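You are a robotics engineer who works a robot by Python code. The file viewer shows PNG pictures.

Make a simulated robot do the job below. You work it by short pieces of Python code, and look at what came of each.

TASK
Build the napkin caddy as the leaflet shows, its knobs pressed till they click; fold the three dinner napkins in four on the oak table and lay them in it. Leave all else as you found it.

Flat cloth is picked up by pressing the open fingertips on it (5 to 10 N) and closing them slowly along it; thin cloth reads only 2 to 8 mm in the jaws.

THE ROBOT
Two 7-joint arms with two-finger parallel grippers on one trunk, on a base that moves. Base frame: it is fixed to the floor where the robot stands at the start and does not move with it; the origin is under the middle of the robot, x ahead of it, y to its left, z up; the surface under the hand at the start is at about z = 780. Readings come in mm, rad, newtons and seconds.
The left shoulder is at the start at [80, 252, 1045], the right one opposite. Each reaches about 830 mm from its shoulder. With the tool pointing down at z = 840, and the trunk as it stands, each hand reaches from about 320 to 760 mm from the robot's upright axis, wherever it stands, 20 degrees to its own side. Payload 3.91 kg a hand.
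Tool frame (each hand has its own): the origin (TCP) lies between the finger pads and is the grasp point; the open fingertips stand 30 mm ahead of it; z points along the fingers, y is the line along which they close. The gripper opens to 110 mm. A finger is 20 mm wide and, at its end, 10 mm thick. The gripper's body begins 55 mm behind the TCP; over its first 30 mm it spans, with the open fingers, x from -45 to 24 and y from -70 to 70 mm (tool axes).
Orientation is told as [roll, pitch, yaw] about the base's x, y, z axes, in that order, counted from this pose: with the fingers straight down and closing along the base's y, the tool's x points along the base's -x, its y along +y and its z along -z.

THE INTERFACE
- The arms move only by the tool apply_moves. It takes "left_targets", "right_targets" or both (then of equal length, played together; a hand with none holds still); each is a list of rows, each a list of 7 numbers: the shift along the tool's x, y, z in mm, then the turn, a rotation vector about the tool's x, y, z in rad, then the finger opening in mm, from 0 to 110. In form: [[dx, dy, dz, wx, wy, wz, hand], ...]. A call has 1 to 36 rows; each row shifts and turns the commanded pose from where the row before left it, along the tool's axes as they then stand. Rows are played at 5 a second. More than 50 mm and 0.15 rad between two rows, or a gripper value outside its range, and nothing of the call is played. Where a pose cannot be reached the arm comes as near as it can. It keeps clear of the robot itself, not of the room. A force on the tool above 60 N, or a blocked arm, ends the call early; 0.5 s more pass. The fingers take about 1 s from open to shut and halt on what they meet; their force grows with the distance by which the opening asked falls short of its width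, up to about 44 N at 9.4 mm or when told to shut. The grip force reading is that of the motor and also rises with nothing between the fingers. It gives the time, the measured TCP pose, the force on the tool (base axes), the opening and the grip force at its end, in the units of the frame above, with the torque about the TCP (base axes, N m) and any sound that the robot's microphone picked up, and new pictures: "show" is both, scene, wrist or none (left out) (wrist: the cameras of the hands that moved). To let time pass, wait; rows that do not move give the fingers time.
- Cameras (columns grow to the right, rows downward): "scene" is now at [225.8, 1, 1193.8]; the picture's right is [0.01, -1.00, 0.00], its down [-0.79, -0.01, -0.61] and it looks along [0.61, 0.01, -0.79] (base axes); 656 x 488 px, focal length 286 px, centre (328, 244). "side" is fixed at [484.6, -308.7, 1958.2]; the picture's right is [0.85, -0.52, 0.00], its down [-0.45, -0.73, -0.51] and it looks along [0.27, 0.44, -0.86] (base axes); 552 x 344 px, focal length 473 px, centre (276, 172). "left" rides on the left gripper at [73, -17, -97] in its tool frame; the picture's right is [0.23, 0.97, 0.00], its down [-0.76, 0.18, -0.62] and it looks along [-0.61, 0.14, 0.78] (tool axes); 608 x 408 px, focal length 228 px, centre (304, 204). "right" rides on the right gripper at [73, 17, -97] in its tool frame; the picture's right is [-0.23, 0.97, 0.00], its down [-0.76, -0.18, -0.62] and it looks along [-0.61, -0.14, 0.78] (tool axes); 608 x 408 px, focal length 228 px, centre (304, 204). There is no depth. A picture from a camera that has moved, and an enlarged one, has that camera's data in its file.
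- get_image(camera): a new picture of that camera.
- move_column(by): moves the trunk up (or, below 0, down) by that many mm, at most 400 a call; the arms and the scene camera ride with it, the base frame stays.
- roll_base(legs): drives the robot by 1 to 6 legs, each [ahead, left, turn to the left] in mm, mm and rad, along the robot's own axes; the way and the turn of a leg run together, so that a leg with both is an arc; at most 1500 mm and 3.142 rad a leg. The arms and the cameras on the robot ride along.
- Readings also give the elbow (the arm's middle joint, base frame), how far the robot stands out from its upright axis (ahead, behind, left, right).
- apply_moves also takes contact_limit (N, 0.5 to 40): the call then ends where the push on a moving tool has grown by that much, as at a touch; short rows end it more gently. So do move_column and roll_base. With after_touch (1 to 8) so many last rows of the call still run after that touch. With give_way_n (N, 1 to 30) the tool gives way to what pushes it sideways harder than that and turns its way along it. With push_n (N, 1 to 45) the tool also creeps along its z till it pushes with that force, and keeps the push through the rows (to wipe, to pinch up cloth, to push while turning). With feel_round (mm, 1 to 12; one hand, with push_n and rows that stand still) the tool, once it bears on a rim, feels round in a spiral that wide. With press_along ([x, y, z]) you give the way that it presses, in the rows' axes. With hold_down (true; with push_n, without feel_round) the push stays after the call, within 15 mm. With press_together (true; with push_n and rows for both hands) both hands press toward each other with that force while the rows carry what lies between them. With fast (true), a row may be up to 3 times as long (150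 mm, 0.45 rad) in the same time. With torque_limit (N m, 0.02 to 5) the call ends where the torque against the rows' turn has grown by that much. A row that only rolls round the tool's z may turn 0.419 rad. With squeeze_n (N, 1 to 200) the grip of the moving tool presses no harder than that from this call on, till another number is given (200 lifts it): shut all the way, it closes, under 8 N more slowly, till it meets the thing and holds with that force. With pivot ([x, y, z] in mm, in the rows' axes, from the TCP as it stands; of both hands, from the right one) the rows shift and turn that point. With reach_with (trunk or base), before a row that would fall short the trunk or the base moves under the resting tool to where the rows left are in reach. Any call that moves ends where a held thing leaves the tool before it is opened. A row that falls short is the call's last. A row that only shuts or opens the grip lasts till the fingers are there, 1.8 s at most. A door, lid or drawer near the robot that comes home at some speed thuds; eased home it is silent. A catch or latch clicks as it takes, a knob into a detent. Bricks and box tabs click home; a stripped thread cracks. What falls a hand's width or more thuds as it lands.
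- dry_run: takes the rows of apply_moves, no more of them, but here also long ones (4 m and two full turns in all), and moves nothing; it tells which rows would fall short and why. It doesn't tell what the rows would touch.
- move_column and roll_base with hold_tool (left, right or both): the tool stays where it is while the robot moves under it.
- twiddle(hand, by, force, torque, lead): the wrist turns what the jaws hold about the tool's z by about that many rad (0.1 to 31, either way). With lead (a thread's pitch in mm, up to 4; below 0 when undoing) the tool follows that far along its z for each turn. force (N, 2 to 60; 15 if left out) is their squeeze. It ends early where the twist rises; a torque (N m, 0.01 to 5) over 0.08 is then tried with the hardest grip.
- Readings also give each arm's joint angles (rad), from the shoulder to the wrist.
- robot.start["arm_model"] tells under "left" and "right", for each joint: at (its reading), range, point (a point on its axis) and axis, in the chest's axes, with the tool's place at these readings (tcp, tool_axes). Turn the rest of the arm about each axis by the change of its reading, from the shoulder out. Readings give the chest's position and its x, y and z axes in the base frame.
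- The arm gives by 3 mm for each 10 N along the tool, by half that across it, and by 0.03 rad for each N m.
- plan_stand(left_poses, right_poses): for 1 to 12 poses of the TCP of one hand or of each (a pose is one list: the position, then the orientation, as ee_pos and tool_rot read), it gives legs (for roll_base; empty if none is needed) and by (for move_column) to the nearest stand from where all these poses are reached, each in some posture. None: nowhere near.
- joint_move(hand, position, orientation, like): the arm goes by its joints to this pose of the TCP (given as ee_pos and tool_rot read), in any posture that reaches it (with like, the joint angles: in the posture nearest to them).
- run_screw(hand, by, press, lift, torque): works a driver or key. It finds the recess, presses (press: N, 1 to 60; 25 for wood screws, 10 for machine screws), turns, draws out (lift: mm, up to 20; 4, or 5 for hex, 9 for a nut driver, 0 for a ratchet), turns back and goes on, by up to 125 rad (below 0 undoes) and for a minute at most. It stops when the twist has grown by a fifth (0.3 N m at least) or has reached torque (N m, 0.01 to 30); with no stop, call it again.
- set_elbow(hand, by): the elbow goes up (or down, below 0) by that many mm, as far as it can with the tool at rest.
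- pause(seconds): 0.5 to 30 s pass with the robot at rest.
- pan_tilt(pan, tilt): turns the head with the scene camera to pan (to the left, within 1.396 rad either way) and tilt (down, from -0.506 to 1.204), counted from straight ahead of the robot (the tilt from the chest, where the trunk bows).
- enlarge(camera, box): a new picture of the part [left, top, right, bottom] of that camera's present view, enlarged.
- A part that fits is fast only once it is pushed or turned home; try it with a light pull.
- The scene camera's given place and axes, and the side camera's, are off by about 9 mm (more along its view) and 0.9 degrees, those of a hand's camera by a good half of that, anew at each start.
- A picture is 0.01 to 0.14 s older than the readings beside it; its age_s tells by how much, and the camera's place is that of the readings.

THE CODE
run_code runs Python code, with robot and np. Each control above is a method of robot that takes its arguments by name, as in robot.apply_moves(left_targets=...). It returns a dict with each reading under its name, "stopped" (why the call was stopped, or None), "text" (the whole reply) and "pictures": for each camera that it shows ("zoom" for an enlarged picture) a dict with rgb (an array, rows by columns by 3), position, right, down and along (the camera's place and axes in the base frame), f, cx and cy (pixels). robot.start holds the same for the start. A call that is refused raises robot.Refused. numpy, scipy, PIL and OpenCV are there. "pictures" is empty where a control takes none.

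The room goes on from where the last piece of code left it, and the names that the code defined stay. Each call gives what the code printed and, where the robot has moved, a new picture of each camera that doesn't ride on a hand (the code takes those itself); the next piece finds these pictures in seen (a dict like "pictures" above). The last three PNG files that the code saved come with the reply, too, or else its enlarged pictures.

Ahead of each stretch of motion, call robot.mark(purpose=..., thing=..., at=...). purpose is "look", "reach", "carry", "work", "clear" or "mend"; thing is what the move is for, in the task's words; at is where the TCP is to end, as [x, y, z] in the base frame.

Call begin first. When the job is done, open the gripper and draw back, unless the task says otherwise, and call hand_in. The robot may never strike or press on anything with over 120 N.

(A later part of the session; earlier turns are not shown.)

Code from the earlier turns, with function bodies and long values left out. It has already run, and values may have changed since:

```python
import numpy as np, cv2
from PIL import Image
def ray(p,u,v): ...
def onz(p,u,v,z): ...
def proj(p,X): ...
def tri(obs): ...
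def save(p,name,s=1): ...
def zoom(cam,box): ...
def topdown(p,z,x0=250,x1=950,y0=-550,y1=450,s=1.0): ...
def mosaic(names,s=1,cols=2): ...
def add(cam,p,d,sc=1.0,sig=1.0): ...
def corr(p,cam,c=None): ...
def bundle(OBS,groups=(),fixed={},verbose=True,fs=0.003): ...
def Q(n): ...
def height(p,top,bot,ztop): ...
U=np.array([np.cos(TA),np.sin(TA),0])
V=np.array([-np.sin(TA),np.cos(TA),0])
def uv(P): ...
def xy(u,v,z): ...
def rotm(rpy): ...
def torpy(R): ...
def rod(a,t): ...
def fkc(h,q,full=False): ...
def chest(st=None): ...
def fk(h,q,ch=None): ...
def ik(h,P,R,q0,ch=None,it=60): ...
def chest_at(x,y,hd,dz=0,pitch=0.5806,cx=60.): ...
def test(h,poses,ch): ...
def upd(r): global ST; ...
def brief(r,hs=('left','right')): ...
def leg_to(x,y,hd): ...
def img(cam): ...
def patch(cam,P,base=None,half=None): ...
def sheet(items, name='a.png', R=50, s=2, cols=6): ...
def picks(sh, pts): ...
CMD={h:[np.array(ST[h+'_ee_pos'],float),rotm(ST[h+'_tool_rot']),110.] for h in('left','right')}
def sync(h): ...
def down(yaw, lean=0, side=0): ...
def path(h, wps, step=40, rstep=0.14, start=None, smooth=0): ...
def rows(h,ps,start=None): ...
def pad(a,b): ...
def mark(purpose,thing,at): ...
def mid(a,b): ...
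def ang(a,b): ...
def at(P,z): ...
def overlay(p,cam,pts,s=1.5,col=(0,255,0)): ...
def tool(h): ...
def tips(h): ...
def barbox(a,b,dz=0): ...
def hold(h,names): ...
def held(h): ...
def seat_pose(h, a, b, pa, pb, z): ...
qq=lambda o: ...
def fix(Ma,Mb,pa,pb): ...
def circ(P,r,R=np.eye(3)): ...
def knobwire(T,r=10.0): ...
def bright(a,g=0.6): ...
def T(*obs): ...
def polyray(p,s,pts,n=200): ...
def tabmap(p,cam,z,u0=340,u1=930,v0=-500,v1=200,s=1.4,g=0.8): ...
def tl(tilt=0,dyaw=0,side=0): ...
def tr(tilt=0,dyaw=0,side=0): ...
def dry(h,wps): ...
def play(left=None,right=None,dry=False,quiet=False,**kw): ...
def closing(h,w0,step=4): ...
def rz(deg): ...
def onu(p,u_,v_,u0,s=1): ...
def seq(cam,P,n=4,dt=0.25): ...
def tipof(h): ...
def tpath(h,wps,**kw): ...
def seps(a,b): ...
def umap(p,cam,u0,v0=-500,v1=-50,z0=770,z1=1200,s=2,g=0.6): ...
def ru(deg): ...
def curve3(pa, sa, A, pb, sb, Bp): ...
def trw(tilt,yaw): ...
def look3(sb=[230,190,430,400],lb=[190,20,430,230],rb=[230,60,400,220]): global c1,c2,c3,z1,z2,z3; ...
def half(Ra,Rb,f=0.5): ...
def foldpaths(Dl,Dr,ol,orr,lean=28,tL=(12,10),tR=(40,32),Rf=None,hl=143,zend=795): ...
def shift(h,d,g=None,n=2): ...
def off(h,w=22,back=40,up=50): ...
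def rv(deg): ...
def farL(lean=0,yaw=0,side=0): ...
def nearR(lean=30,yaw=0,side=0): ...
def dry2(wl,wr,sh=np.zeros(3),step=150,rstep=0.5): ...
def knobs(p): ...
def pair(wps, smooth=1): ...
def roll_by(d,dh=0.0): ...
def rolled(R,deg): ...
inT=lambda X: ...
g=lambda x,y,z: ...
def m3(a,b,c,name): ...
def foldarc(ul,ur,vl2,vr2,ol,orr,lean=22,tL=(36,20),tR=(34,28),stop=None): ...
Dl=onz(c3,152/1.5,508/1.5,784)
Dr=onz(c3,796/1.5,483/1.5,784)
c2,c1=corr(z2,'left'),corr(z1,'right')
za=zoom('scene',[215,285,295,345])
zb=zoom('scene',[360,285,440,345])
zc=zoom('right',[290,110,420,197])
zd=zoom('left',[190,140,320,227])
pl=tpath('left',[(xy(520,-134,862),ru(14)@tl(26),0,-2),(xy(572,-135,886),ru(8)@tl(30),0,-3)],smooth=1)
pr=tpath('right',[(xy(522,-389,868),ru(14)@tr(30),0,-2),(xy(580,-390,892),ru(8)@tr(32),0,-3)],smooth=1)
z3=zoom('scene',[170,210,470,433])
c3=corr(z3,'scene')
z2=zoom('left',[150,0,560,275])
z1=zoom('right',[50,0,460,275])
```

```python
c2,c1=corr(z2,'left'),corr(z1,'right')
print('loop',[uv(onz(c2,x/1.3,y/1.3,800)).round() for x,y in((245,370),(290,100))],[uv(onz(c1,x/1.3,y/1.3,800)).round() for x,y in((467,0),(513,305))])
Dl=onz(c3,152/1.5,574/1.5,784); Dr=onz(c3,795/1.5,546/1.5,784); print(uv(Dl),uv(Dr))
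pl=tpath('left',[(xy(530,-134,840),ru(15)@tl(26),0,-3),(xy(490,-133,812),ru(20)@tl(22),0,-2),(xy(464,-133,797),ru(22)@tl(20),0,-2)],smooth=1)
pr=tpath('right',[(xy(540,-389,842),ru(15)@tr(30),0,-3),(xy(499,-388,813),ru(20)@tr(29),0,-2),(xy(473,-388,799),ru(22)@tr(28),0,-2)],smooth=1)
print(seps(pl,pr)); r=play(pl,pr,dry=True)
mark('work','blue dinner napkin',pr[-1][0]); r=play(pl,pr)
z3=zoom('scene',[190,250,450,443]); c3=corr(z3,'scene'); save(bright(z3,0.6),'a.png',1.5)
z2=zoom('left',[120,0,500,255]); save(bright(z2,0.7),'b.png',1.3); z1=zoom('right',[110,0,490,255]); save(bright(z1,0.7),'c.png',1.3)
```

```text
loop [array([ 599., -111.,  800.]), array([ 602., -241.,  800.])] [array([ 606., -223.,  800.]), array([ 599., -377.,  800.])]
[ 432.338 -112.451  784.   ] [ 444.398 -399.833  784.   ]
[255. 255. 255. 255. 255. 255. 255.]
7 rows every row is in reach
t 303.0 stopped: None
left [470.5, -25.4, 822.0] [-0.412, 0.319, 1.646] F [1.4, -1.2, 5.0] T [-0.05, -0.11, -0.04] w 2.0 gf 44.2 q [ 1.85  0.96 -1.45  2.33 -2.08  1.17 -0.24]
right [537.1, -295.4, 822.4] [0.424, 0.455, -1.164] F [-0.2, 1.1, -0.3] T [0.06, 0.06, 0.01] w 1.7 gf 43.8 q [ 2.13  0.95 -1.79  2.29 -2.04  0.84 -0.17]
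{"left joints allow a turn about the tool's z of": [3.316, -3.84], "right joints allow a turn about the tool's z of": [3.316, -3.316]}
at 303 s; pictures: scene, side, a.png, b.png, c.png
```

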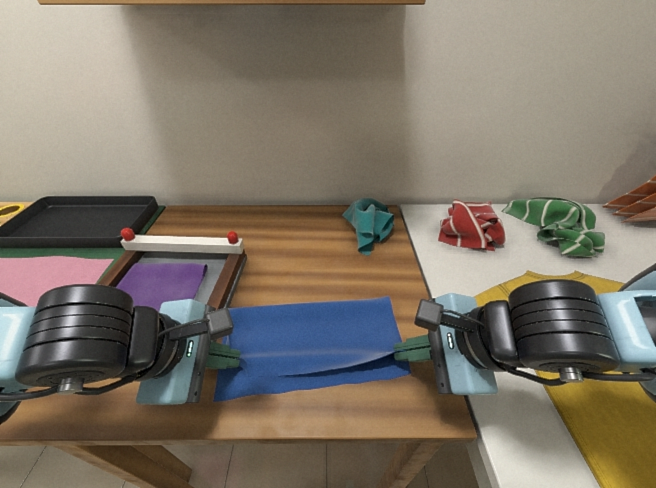

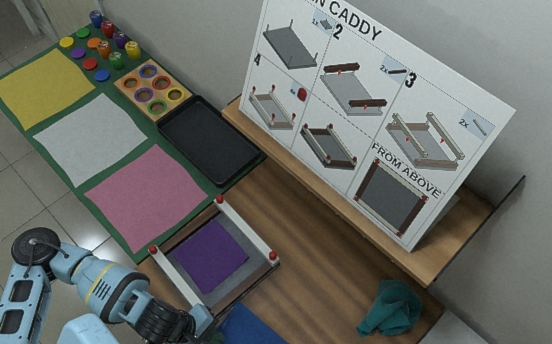

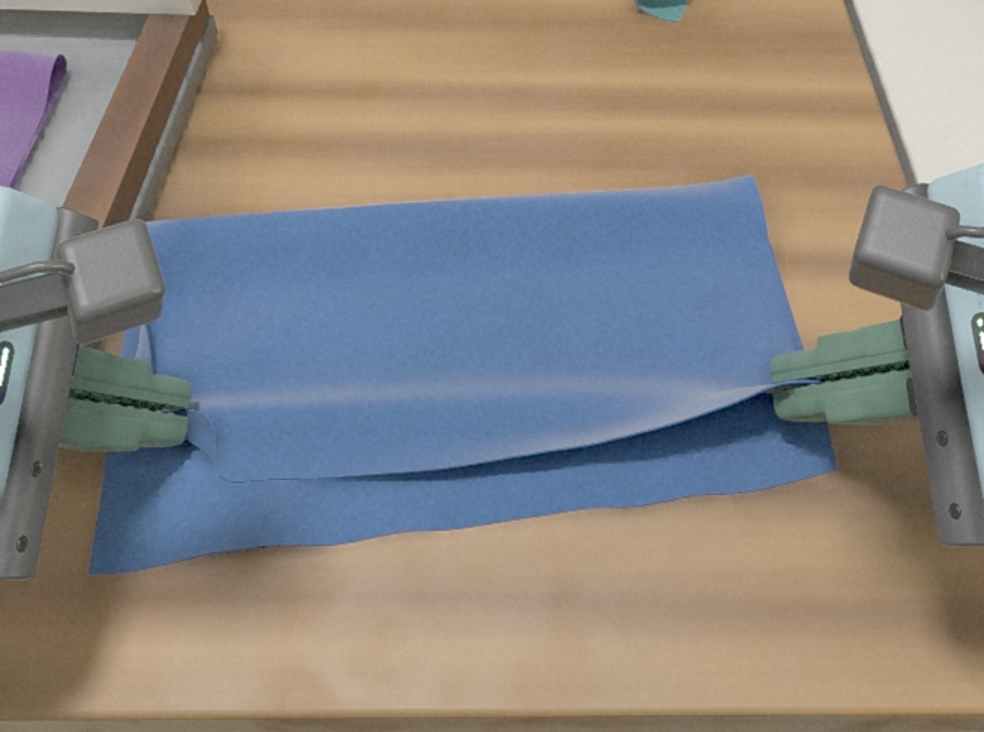

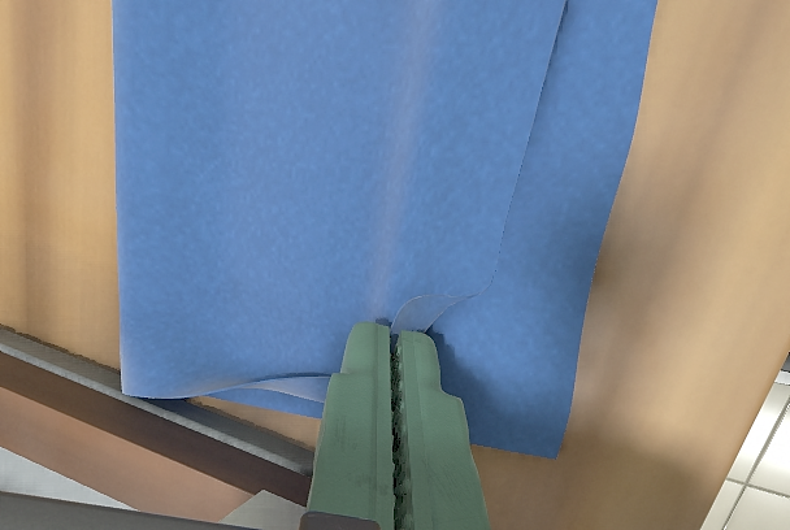

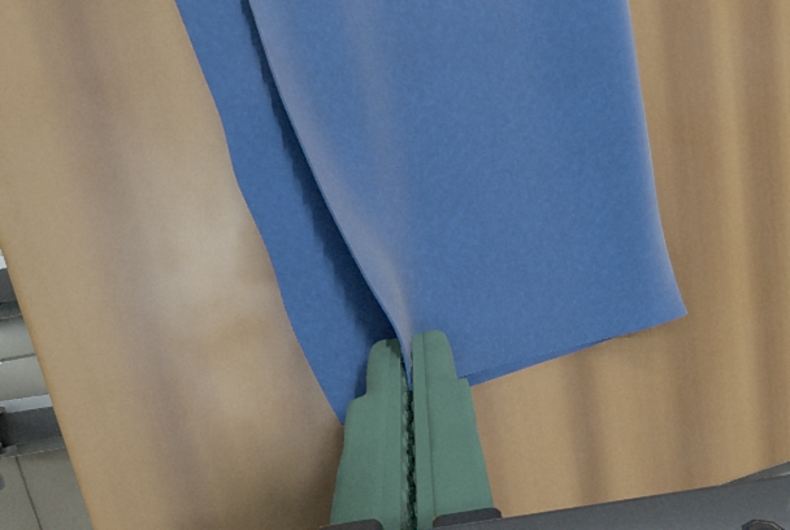

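```python
c2,c1=corr(z2,'left'),corr(z1,'right')
Dl=onz(c3,89/1.5,574/1.5,784); Dr=onz(c3,836/1.5,468/1.5,784); print('near',uv(Dl),uv(Dr),uv(onz(c2,557/1.3,458/1.3,784)))
print('crease',[uv(onz(c3,x/1.5,y/1.5,790)).round() for x,y in((150,222),(450,198),(700,186),(754,177))],uv(onz(c2,122/1.3,397/1.3,790)).round())
print('top edge',[uv(onz(c3,x/1.5,y/1.5,790)).round() for x,y in((230,481),(350,478),(450,468),(600,442))])
print('near edge',[uv(onz(c3,x/1.5,y/1.5,784)).round() for x,y in((230,550),(350,540),(450,528),(600,510))])
za=patch('side',xy(465,-105,830),half=30); zb=patch('scene',xy(465,-120,800),half=45); zc=img('right')
save(bright(za,0.6),'a.png',1.5); save(bright(zb,0.5),'b.png',1.5); save(bright(img('left'),0.6),'c.png',1.8)
```

```text
near [ 409.915 -115.229  784.   ] [ 448.777 -398.715  784.   ] [ 410.314 -116.693  784.   ]
crease [array([563., -99., 790.]), array([ 577., -240.,  790.]), array([ 584., -361.,  790.]), array([ 589., -388.,  790.])] [565. -91. 790.]
top edge [array([ 441., -162.,  790.]), array([ 442., -208.,  790.]), array([ 446., -246.,  790.]), array([ 456., -306.,  790.])]
near edge [array([ 418., -165.,  784.]), array([ 422., -210.,  784.]), array([ 426., -247.,  784.]), array([ 433., -304.,  784.])]
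at 303 s; pictures: a.png, b.png, c.png
```

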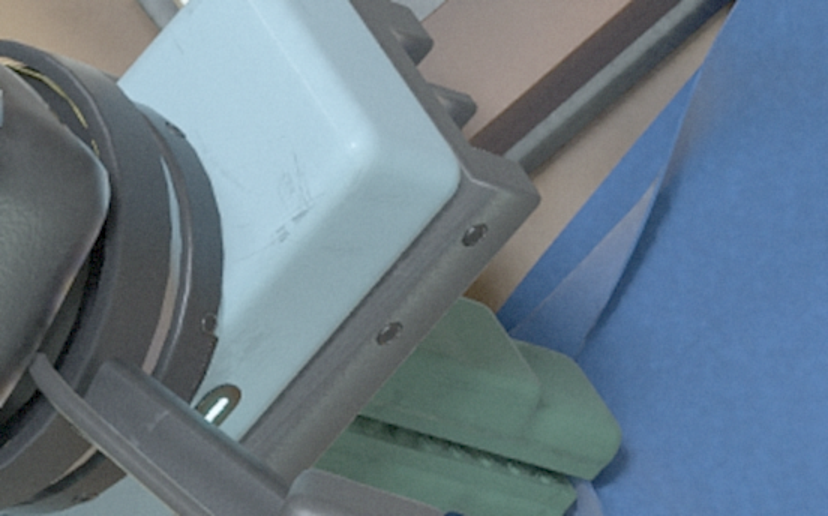

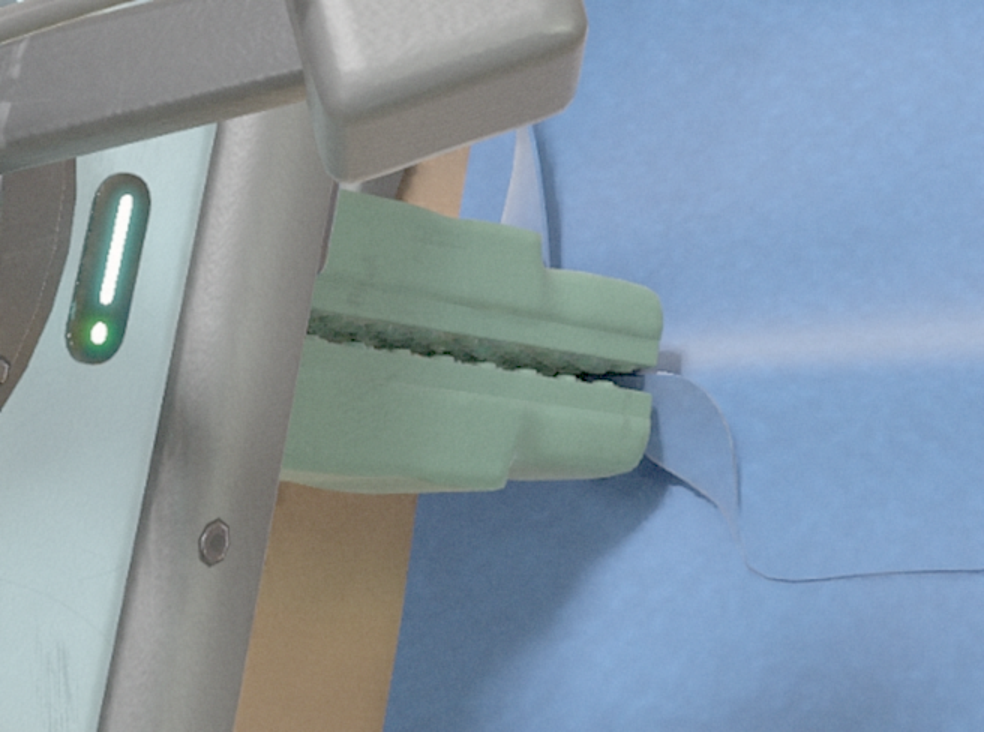

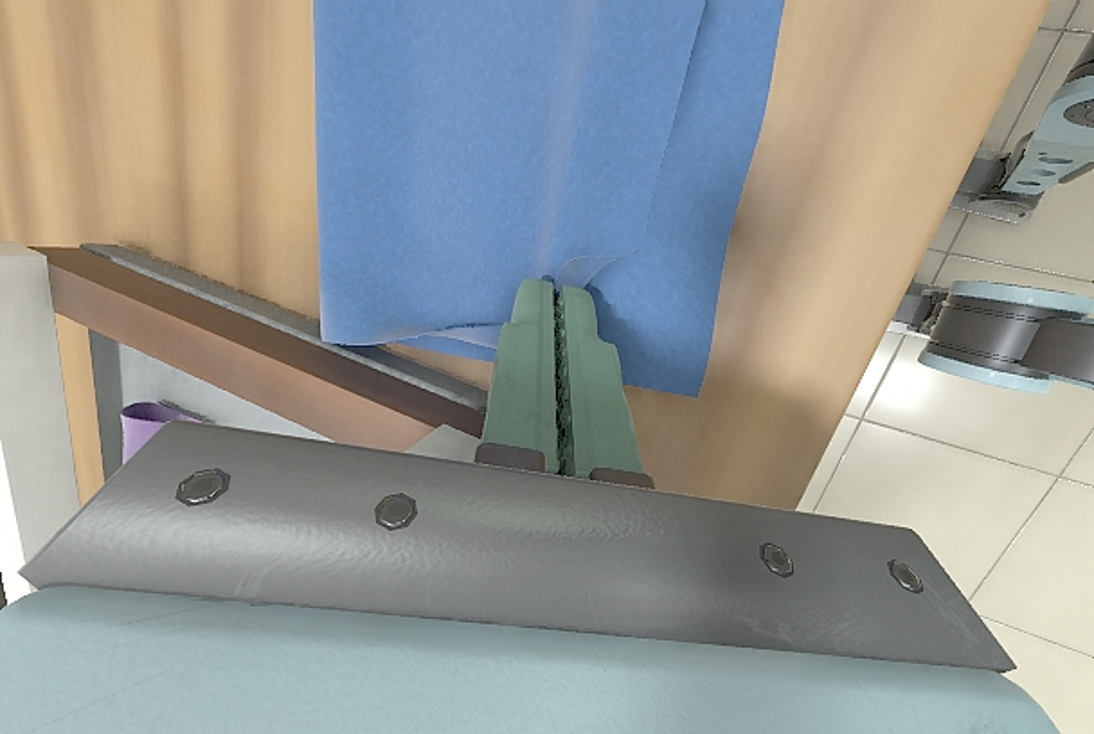

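```python
def sheet(Dl,Dr):
    e=(Dr-Dl); e[2]=0; e/=np.linalg.norm(e); n=np.array([-e[1],e[0],0]); yaw=np.degrees(np.arctan2(n@V,n@U))
    return (lambda nn,ee,h: at(Dl+n*nn+e*ee,783+h)),yaw
S,ysh=sheet(Dl,Dr); print(ysh)
RLf=lambda ln,t:rz(ysh*0.6)@ru(ln)@tl(t); RRf=lambda ln,t:rz(ysh*0.6)@ru(ln)@tr(t)
wl=[(S(58,28,40),RLf(18,22),0,-2),(S(77,34.5,83),RLf(12,26),0,-3),(S(45,34.5,47),RLf(16,22),0,-3)]
wr=[(S(45,282,36),RRf(20,28),0,-2),(S(85,289,72),RRf(14,30),0,-3),(S(52,289,43),RRf(18,29),0,-3)]
pl,pr=tpath('left',wl),tpath('right',wr); print(seps(pl,pr))
r=play(pl+tpath('left',[(S(27,34.5,21),RLf(18,18),0,-1)])[-1:],pr+tpath('right',[(S(27,289,18),RRf(22,28),0,-1)])[-1:],dry=True)
if 'every row' in r['text']:
    mark('mend','blue dinner napkin',pr[-1][0]); r=play(pl,pr)
    z3=zoom('scene',[190,250,450,443]); c3=corr(z3,'scene'); save(bright(z3,0.6),'a.png',1.5)
    z2=zoom('left',[120,0,500,255]); save(bright(z2,0.7),'b.png',1.3); z1=zoom('right',[110,0,490,255]); save(bright(z1,0.7),'c.png',1.3)
```

```text
7.805708931892134
[255. 254. 254. 254. 255. 255. 255. 255.]
9 rows every row is in reach
t 305.2 stopped: None
left [469.5, -35.1, 853.3] [-0.3, 0.37, 1.756] F [0.8, -1.0, 0.0] T [-0.04, 0.04, -0.04] w 1.7 gf 44.3 q [ 1.92  0.93 -1.39  2.31 -1.9   1.24 -0.16]
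right [568.2, -296.5, 849.8] [0.356, 0.485, -1.105] F [-0.2, 1.2, -0.1] T [0.02, 0.07, 0.0] w 1.7 gf 44.0 q [ 2.22  0.94 -1.77  2.13 -1.66  0.83 -0.52]
{"left joints allow a turn about the tool's z of": [2.967, -3.491], "right joints allow a turn about the tool's z of": [3.491, -2.443]}
at 305 s; pictures: scene, side, a.png, b.png, c.png
```

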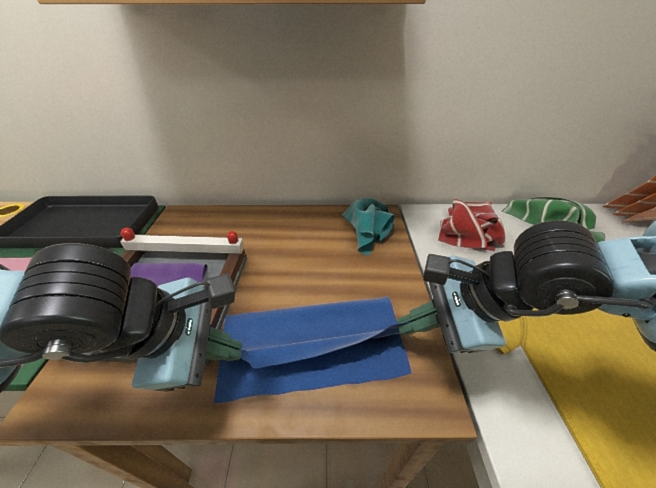

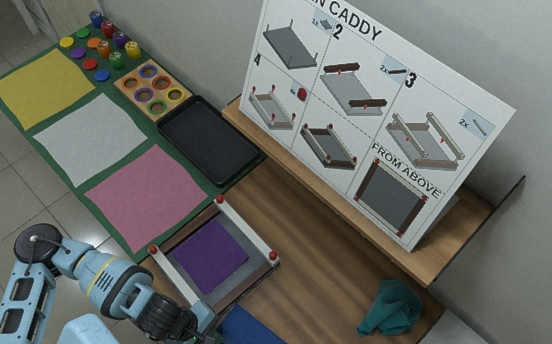

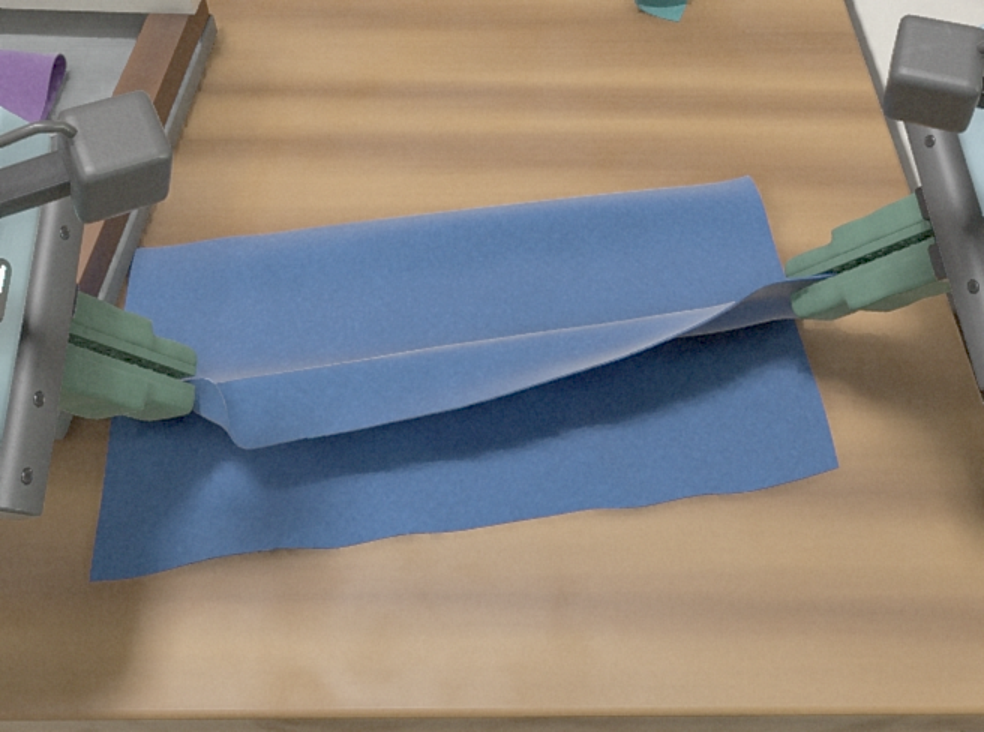

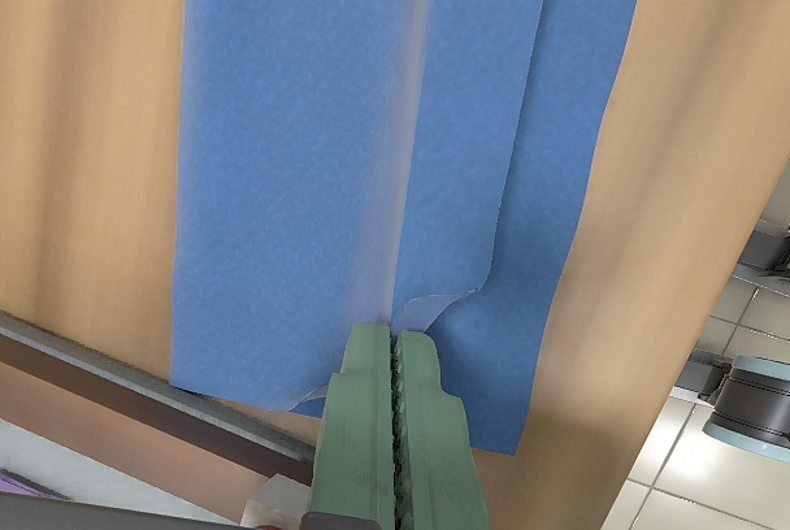

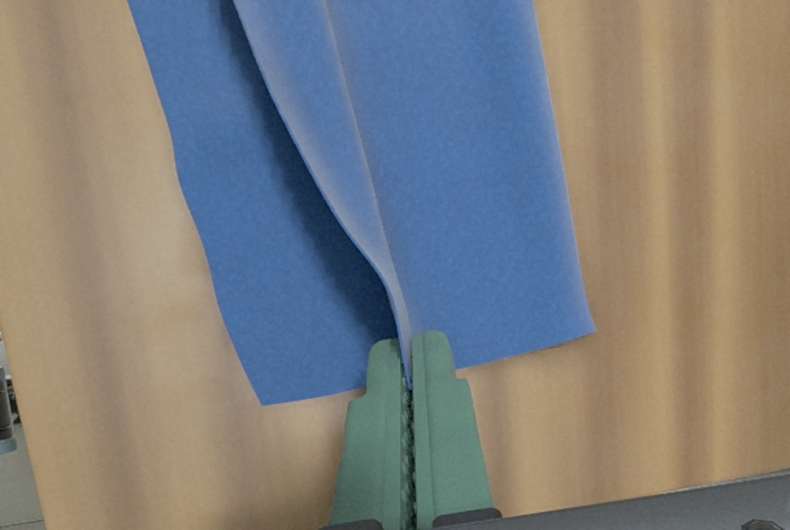

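```python
Dl=onz(c3,90/1.5,581/1.5,784); Dr=onz(c3,838/1.5,466/1.5,784); S,ysh=sheet(Dl,Dr); print(uv(Dl),uv(Dr),ysh)
def ne(X): 
    o=S(0,0,0); return np.round([(X-o)@(S(1,0,0)-o),(X-o)@(S(0,1,0)-o)],1)
bs=[ne(onz(c3,x/1.5,y/1.5,791)) for x,y in((134,250),(300,230),(450,207),(600,192),(749,177))]; print('crease',bs)
print('hands',ne(tipof('left')),ne(tipof('right')))
```

```text
[ 407.451 -116.506  784.   ] [ 449.469 -399.476  784.   ] 8.446138106542742
crease [array([140.2,   0.6]), array([140.2,  75.9]), array([143. , 146.4]), array([141.2, 218.9]), array([139.4, 292.7])]
hands [47.2 34.1] [ 51.4 288.7]
at 305 s; pictures: none, as the robot has not moved
```

```python
pl=tpath('left',[(S(28,34,21),RLf(18,18),0,-3)]); pr=tpath('right',[(S(28,289,18),RRf(24,28),0,-3)])
Pl,Rl_,_=pl[-1]; Pq,Rq,_=pr[-1]
ol=path('left',[(Pl+[0,0,2],None,20,-2),(Pl+[0,0,35]+U*4,None,20,-2),(Pl+[0,0,75]+U*25,RLf(8,14),20,-2)],start=pl[-1])
orr=path('right',[(Pq+[0,0,2],None,20,-2),(Pq+[0,0,2]-40*Rq[:,2],None,20,-2),(Pq+[0,0,45]-48*Rq[:,2],None,20,-2)],start=pr[-1])
r=play(pl+ol,pr+orr,dry=True)
if 'every row' in r['text']:
    mark('work','blue dinner napkin',pr[-1][0]); r=play(pl,pr)
    mark('clear','blue dinner napkin',orr[-1][0]); r=play(ol,orr)
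    z3=zoom('scene',[190,250,450,443]); c3=corr(z3,'scene'); save(bright(z3,0.6),'a.png',1.5)
    Image.fromarray(tabmap(z3,'scene',787,370,640,-450,-60,s=2.5)).save('b.png')
    z2=zoom('left',[120,0,500,255]); save(bright(z2,0.7),'c.png',1.3)
```

```text
9 rows every row is in reach
t 306.2 stopped: None
left [450.6, -44.2, 827.8] [-0.333, 0.302, 1.773] F [0.7, -1.8, -0.1] T [-0.05, -0.01, -0.03] w 1.7 gf 43.8 q [ 1.88  0.9  -1.45  2.39 -2.07  1.31 -0.03]
right [544.2, -305.3, 824.3] [0.469, 0.445, -1.056] F [-0.4, 2.1, 0.1] T [0.0, 0.1, 0.03] w 1.7 gf 43.8 q [ 2.17  0.99 -1.84  2.27 -1.97  0.77 -0.34]
{"left joints allow a turn about the tool's z of": [3.142, -3.491], "right joints allow a turn about the tool's z of": [3.491, -3.142]}
t 308.1 stopped: None
left [475.0, -38.7, 902.6] [-0.141, 0.239, 1.84] F [0.5, -0.2, -0.5] T [0.02, 0.06, -0.01] w 19.7 gf 0.0 q [ 2.07  0.8  -1.35  2.18 -1.62  1.48 -0.13]
right [533.7, -332.5, 907.2] [0.469, 0.445, -1.054] F [-0.3, 0.0, -0.2] T [0.01, -0.03, -0.01] w 19.7 gf 0.0 q [ 2.36  1.12 -1.75  2.35 -1.67  0.9  -0.47]
{"left joints allow a turn about the tool's z of": [2.793, -3.142], "right joints allow a turn about the tool's z of": [3.491, -2.443]}
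at 308 s; pictures: scene, side, a.png, b.png, c.png
```

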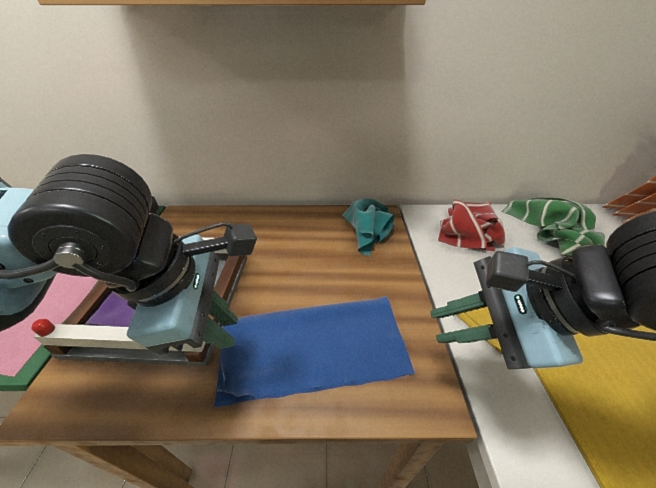

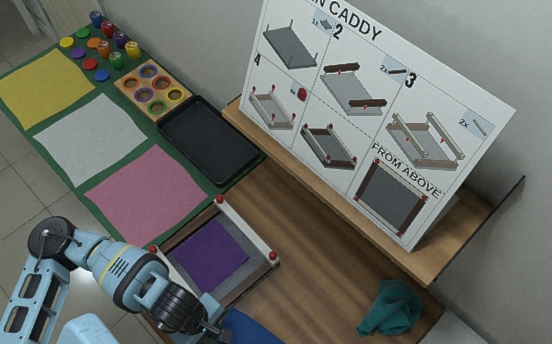

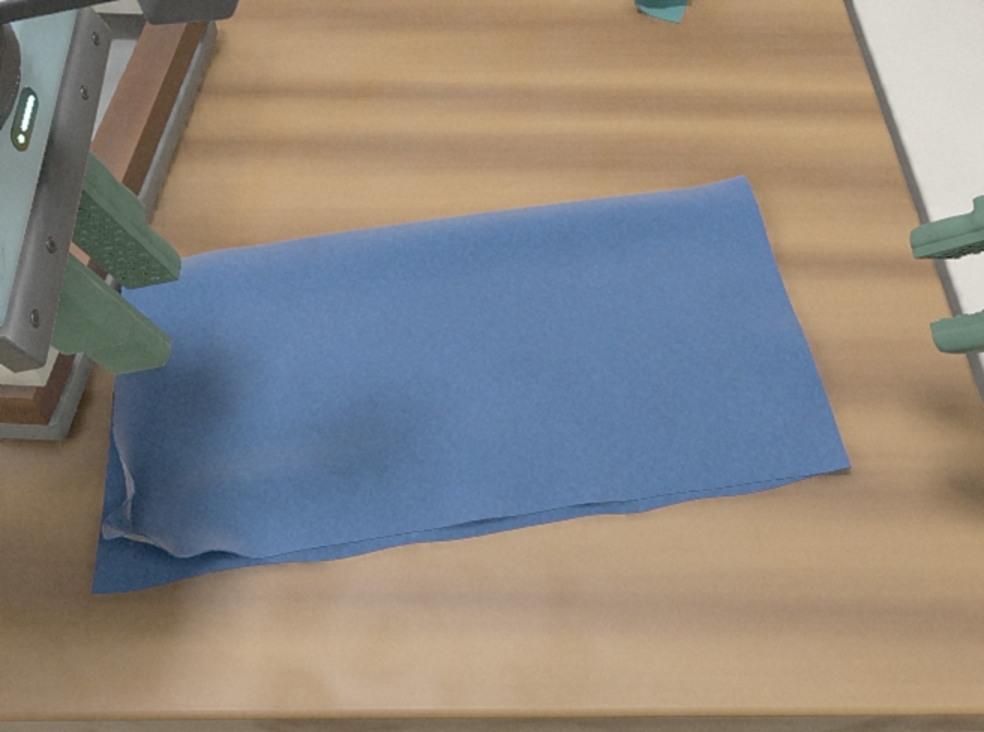

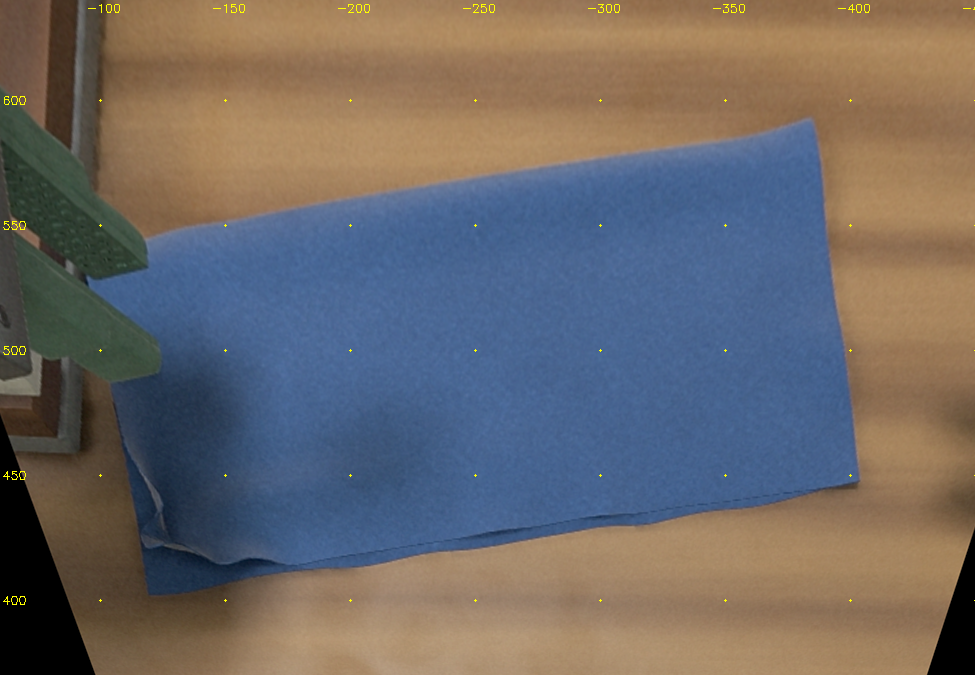

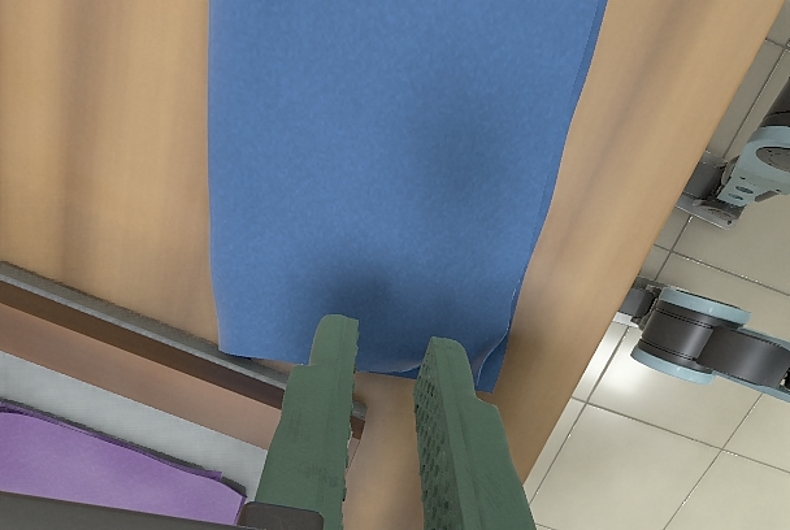

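```python
zb=zoom('scene',[200,360,280,420]); save(bright(zb,0.45),'a.png',1.3)
z2=zoom('left',[300,130,410,204]); save(bright(z2,0.55),'b.png',1.3)
c2f=corr(img('left'),'left')
Nl=onz(c3,92/1.5,593/1.5,784); Nr=onz(c3,850/1.5,467/1.5,786); Cr=onz(c3,745/1.5,177/1.5,791); 
c2=corr(zoom('left',[120,0,500,255]),'left'); Cl=onz(c2,219/1.3,352/1.3,790)
print([uv(x).round(1) for x in(Nl,Nr,Cl,Cr)])
Mn=(Nl+Nr)/2; Mc=(Cl+Cr)/2; dm=Mc-Mn; dm[2]=0; print(uv(Mn),uv(Mc),np.linalg.norm(dm)); dm/=np.linalg.norm(dm)
yw=np.degrees(np.arctan2(dm@V,dm@U)); print(yw)
print('edge mid',uv(onz(c3,470/1.5,538/1.5,784)),uv(onz(c3,470/1.5,522/1.5,788)),'crease mid',uv(onz(c3,450/1.5,214/1.5,791)))
```

```text
[array([ 403.5, -118.3,  784. ]), array([ 448.3, -403.5,  786. ]), array([537.6, -96.4, 790. ]), array([ 588.5, -383.6,  791. ])]
[ 425.86  -260.885  785.   ] [ 563.067 -240.009  790.5  ] 138.78659872148054
8.651247719042923
edge mid [ 422.451 -254.812  784.   ] [ 426.612 -254.788  788.   ] crease mid [ 566.516 -240.431  791.   ]
at 308 s; pictures: a.png, b.png
```

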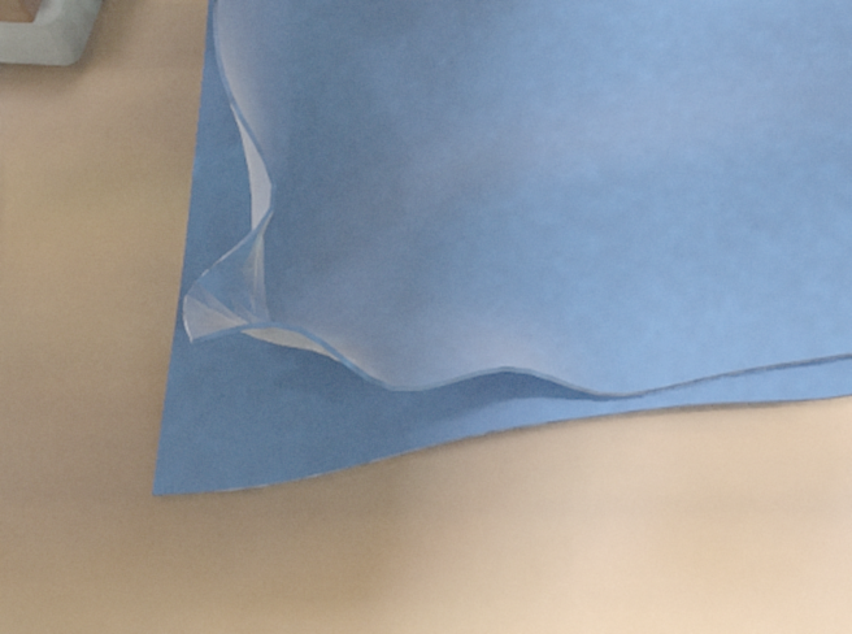

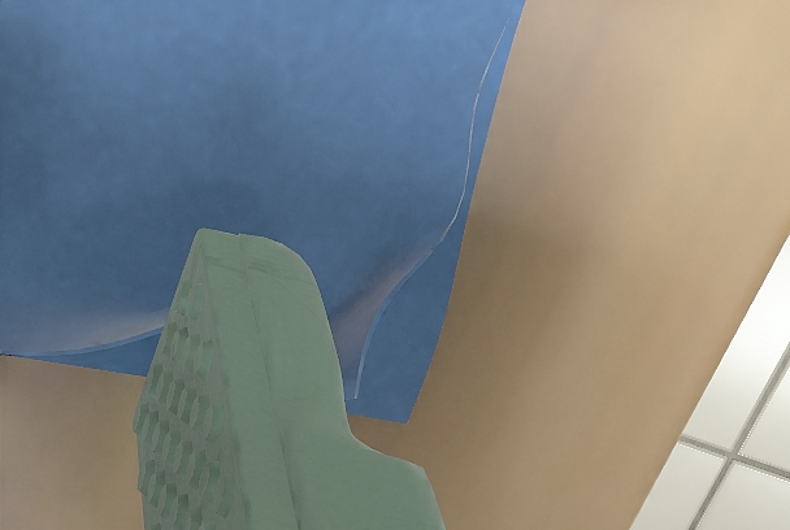

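```python
Mn=Mn-dm*2.5; Mc=Mc+dm*3
GL=Mc-dm*16; GR=Mn+dm*27
RLs,RRs=farL(0,yw),nearR(30,yw)
pl=tpath('left',[(at((tipof('left')+GL)/2+U*20,875),half(CMD['left'][1],RLs,0.55),36,-7),(at(GL,822),RLs,36,-7)],smooth=1)
pr=tpath('right',[(at(tipof('right')*0.6+GR*0.4,872),half(CMD['right'][1],RRs,0.55),36,-7),(at(GR,826),RRs,36,-7)],smooth=1)
r=play(pl+tpath('left',[(at(GL,784),RLs,36,-1)])[-1:],pr+tpath('right',[(at(GR,788),RRs,36,-1)])[-1:],dry=True)
print(len(pl),len(pr))
```

```text
15 rows every row is in reach
14 14
at 308 s; pictures: scene, side
```

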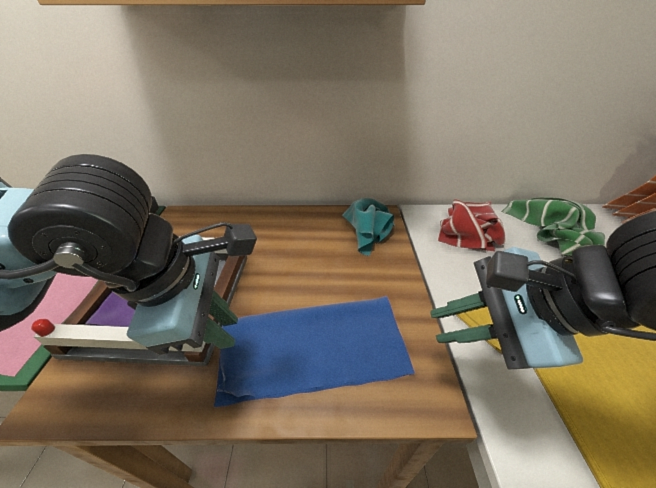

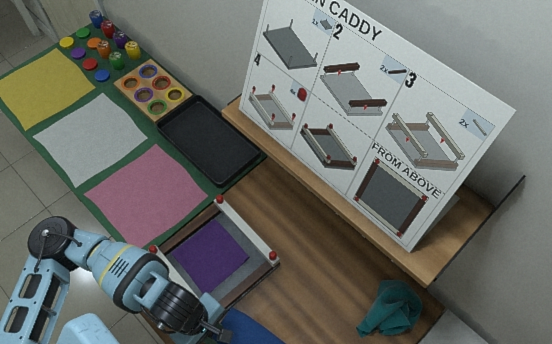

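```python
mark('reach','middle of the blue dinner napkin',pl[-1][0]); r=play(pl,pr)
z2=img('left'); z1=img('right'); c2,c1=corr(z2,'left'),corr(z1,'right')
outl=[np.array([Nl,Nr,Cr,Cl,Nl]),np.array([Mn,Mc])]
cv2.imwrite('b.png',bright(overlay(z2,'left',outl+[t-np.array([0,0,36]) for t in tips('left')],s=2),0.7)[...,::-1])
cv2.imwrite('c.png',bright(overlay(z1,'right',outl+[t-np.array([0,0,36]) for t in tips('right')],s=2),0.7)[...,::-1])
```

```text
t 311.5 stopped: None
left [590.3, -120.4, 848.4] [0.0, 0.002, -2.779] F [0.1, -0.1, 0.2] T [0.01, 0.03, 0.01] w 35.7 gf 0.0 q [ 2.05  0.26 -1.46  1.48 -1.68  1.65  1.36]
right [479.8, -162.1, 851.2] [-0.003, 0.522, -2.784] F [-0.2, -0.3, -0.2] T [0.04, -0.03, 0.02] w 35.7 gf 0.1 q [ 2.12  0.23 -1.64  2.15 -2.15  1.63  1.78]
{"left joints allow a turn about the tool's z of": [4.363, -1.571], "right joints allow a turn about the tool's z of": [1.571, -5.061]}
at 311 s; pictures: scene, side, b.png, c.png
```

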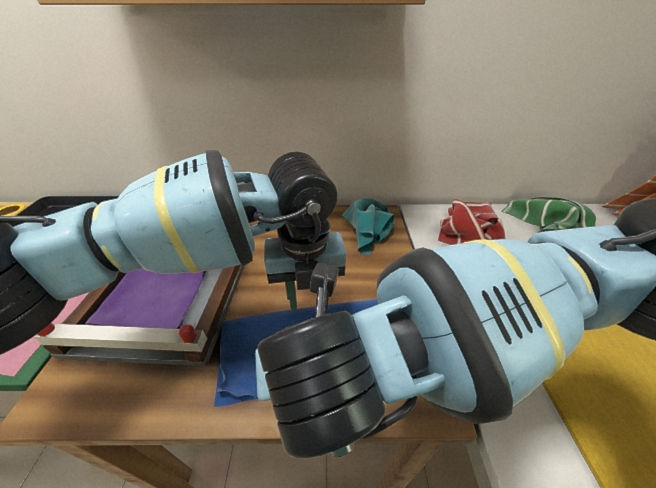

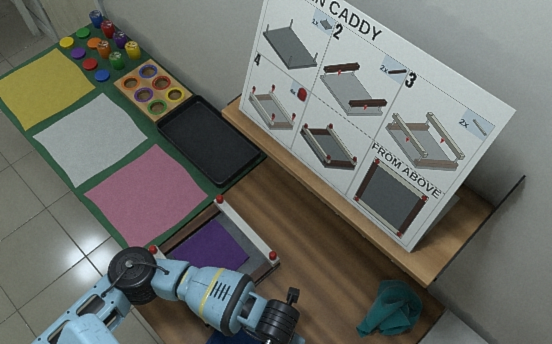

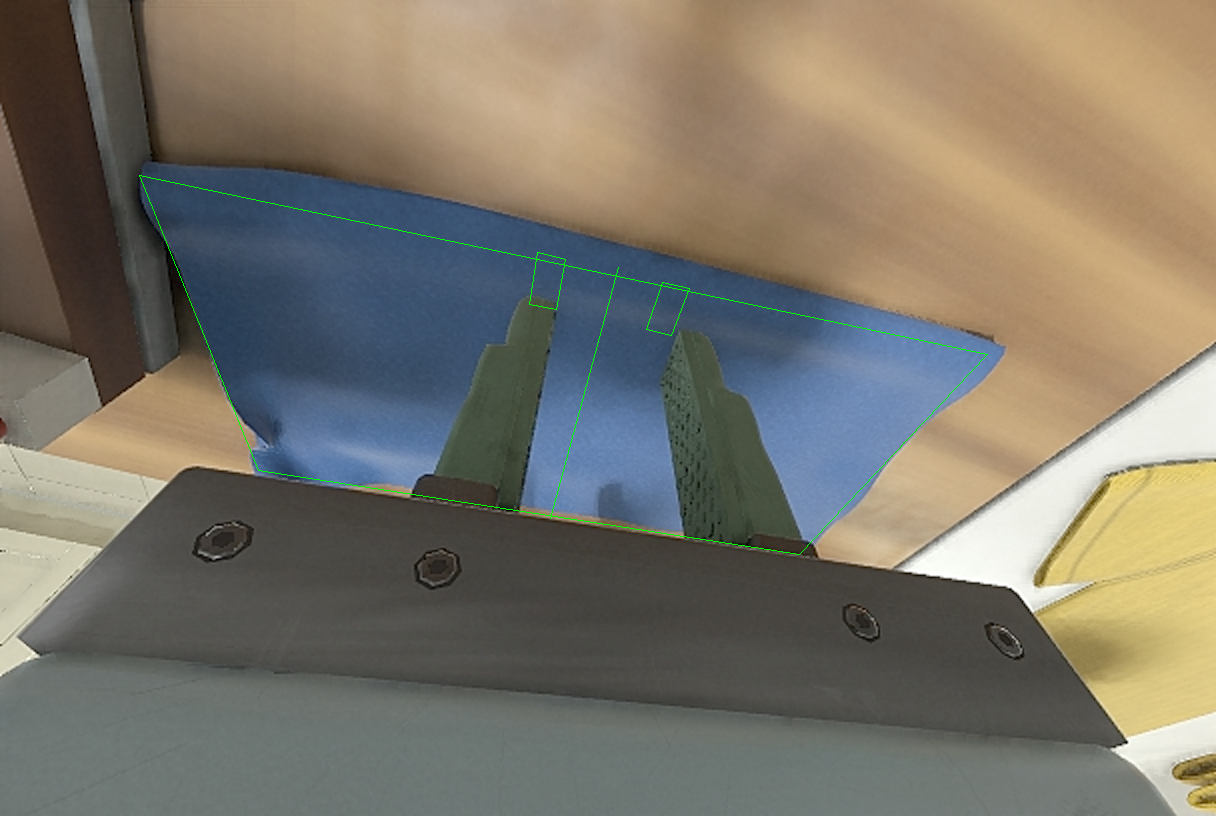

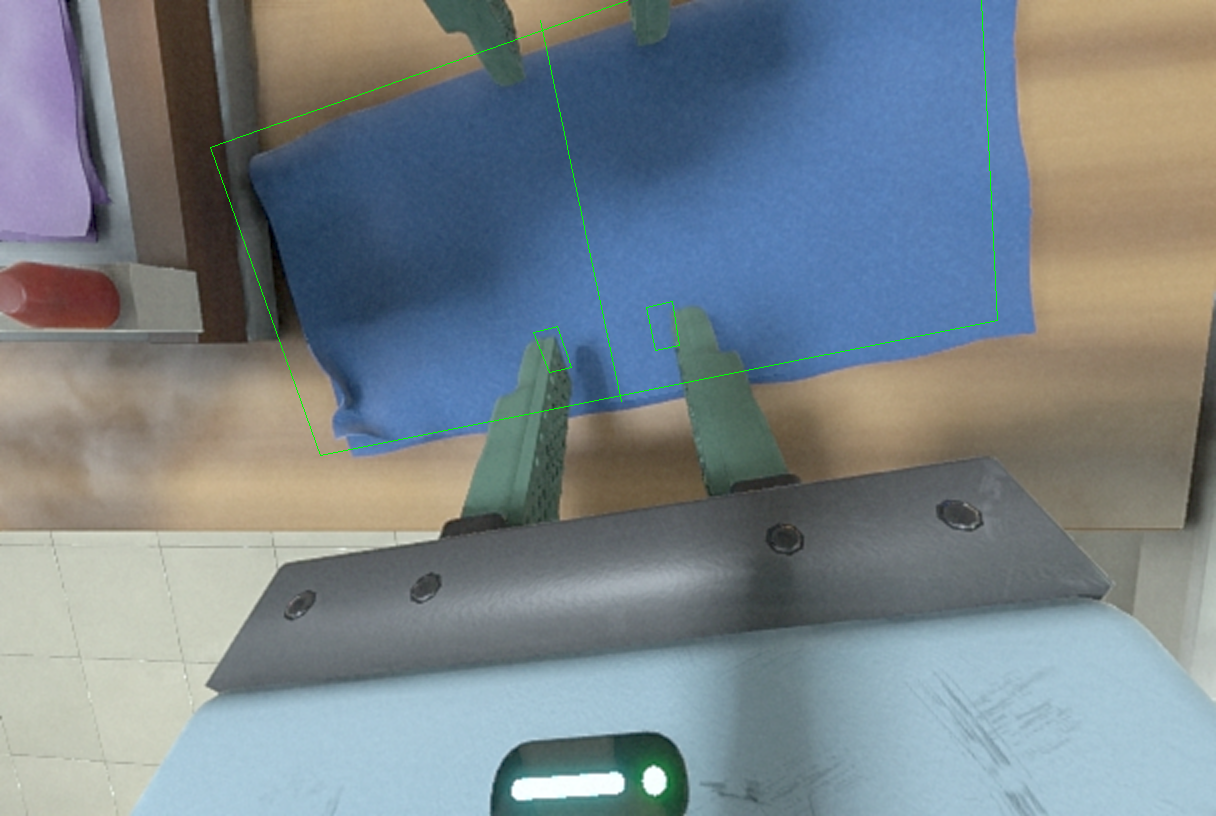

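```python
eN=(Nr-Nl); eN[2]=0; eN/=np.linalg.norm(eN)
a1,a2=onz(c1,353/2,455/2,784),onz(c1,1035/2,333/2,786); Rr_=tool('right')[1]
mR=(a1+a2)/2-Rr_@np.array([-4.7,4.7,0])-(Nl+Nr)/2; print('right',mR@eN,mR@dm,np.linalg.norm(a2-a1))
b1,b2=onz(c2,141/2,175/2,790),onz(c2,1003/2,350/2,791)
mL=(b1+b2)/2-(Cl+Cr)/2; print('left',mL@eN,mL@dm,np.linalg.norm(b2-b1))
GL2=GL+eN*((mL@eN)-1.5)+dm*1; GR2=GR+eN*(mR@eN)+dm*(mR@dm)
print(uv(GL2),uv(GR2))
pl=tpath('left',[(at(GL2,796),None,36,-3),(at(GL2,781),None,36,-5)]); pr=tpath('right',[(at(GR2,800),None,36,-3),(at(GR2,785),None,36,-5)])
r=play(pl,pr,contact_limit=4)
print(uv(tipof('left')),uv(tipof('right')))
z2=img('left'); z1=img('right'); save(bright(z2,0.7),'b.png',1.5); save(bright(z1,0.7),'c.png',1.5)
```

```text
right 9.435761045756431 -0.8754484127372459 284.51468488445647
left 2.2634524813312793 1.5520067060622236 295.49150626280357
[ 551.322 -242.568  790.5  ] [ 450.679 -266.653  785.   ]
t 314.1 stopped: stopped in row 8 (left hand): the force on the tool changed by as much as was asked; the commanded pose now lies on the row's line, as far along as the tool got
left [591.2, -121.3, 814.7] [0.0, 0.002, -2.779] F [0.1, 0.0, 1.1] T [0.01, -0.01, 0.0] w 35.7 gf 0.1 q [ 2.    0.25 -1.49  1.47 -1.72  1.6   1.35]
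right [482.1, -171.1, 815.0] [-0.002, 0.522, -2.782] F [-0.1, 0.0, -0.1] T [0.0, -0.02, 0.0] w 35.7 gf 0.0 q [ 2.06  0.26 -1.71  2.15 -2.25  1.59  1.78]
{"left joints allow a turn about the tool's z of": [4.363, -1.745], "right joints allow a turn about the tool's z of": [1.745, -4.538], 'stopped in row 8 (left hand)': "the force on the tool changed by as much as was asked; the commanded pose now lies on the row's line, as far along as the tool got"}
[ 552.427 -243.014  784.7  ] [ 450.119 -266.479  789.019]
at 314 s; pictures: scene, side, b.png, c.png
```

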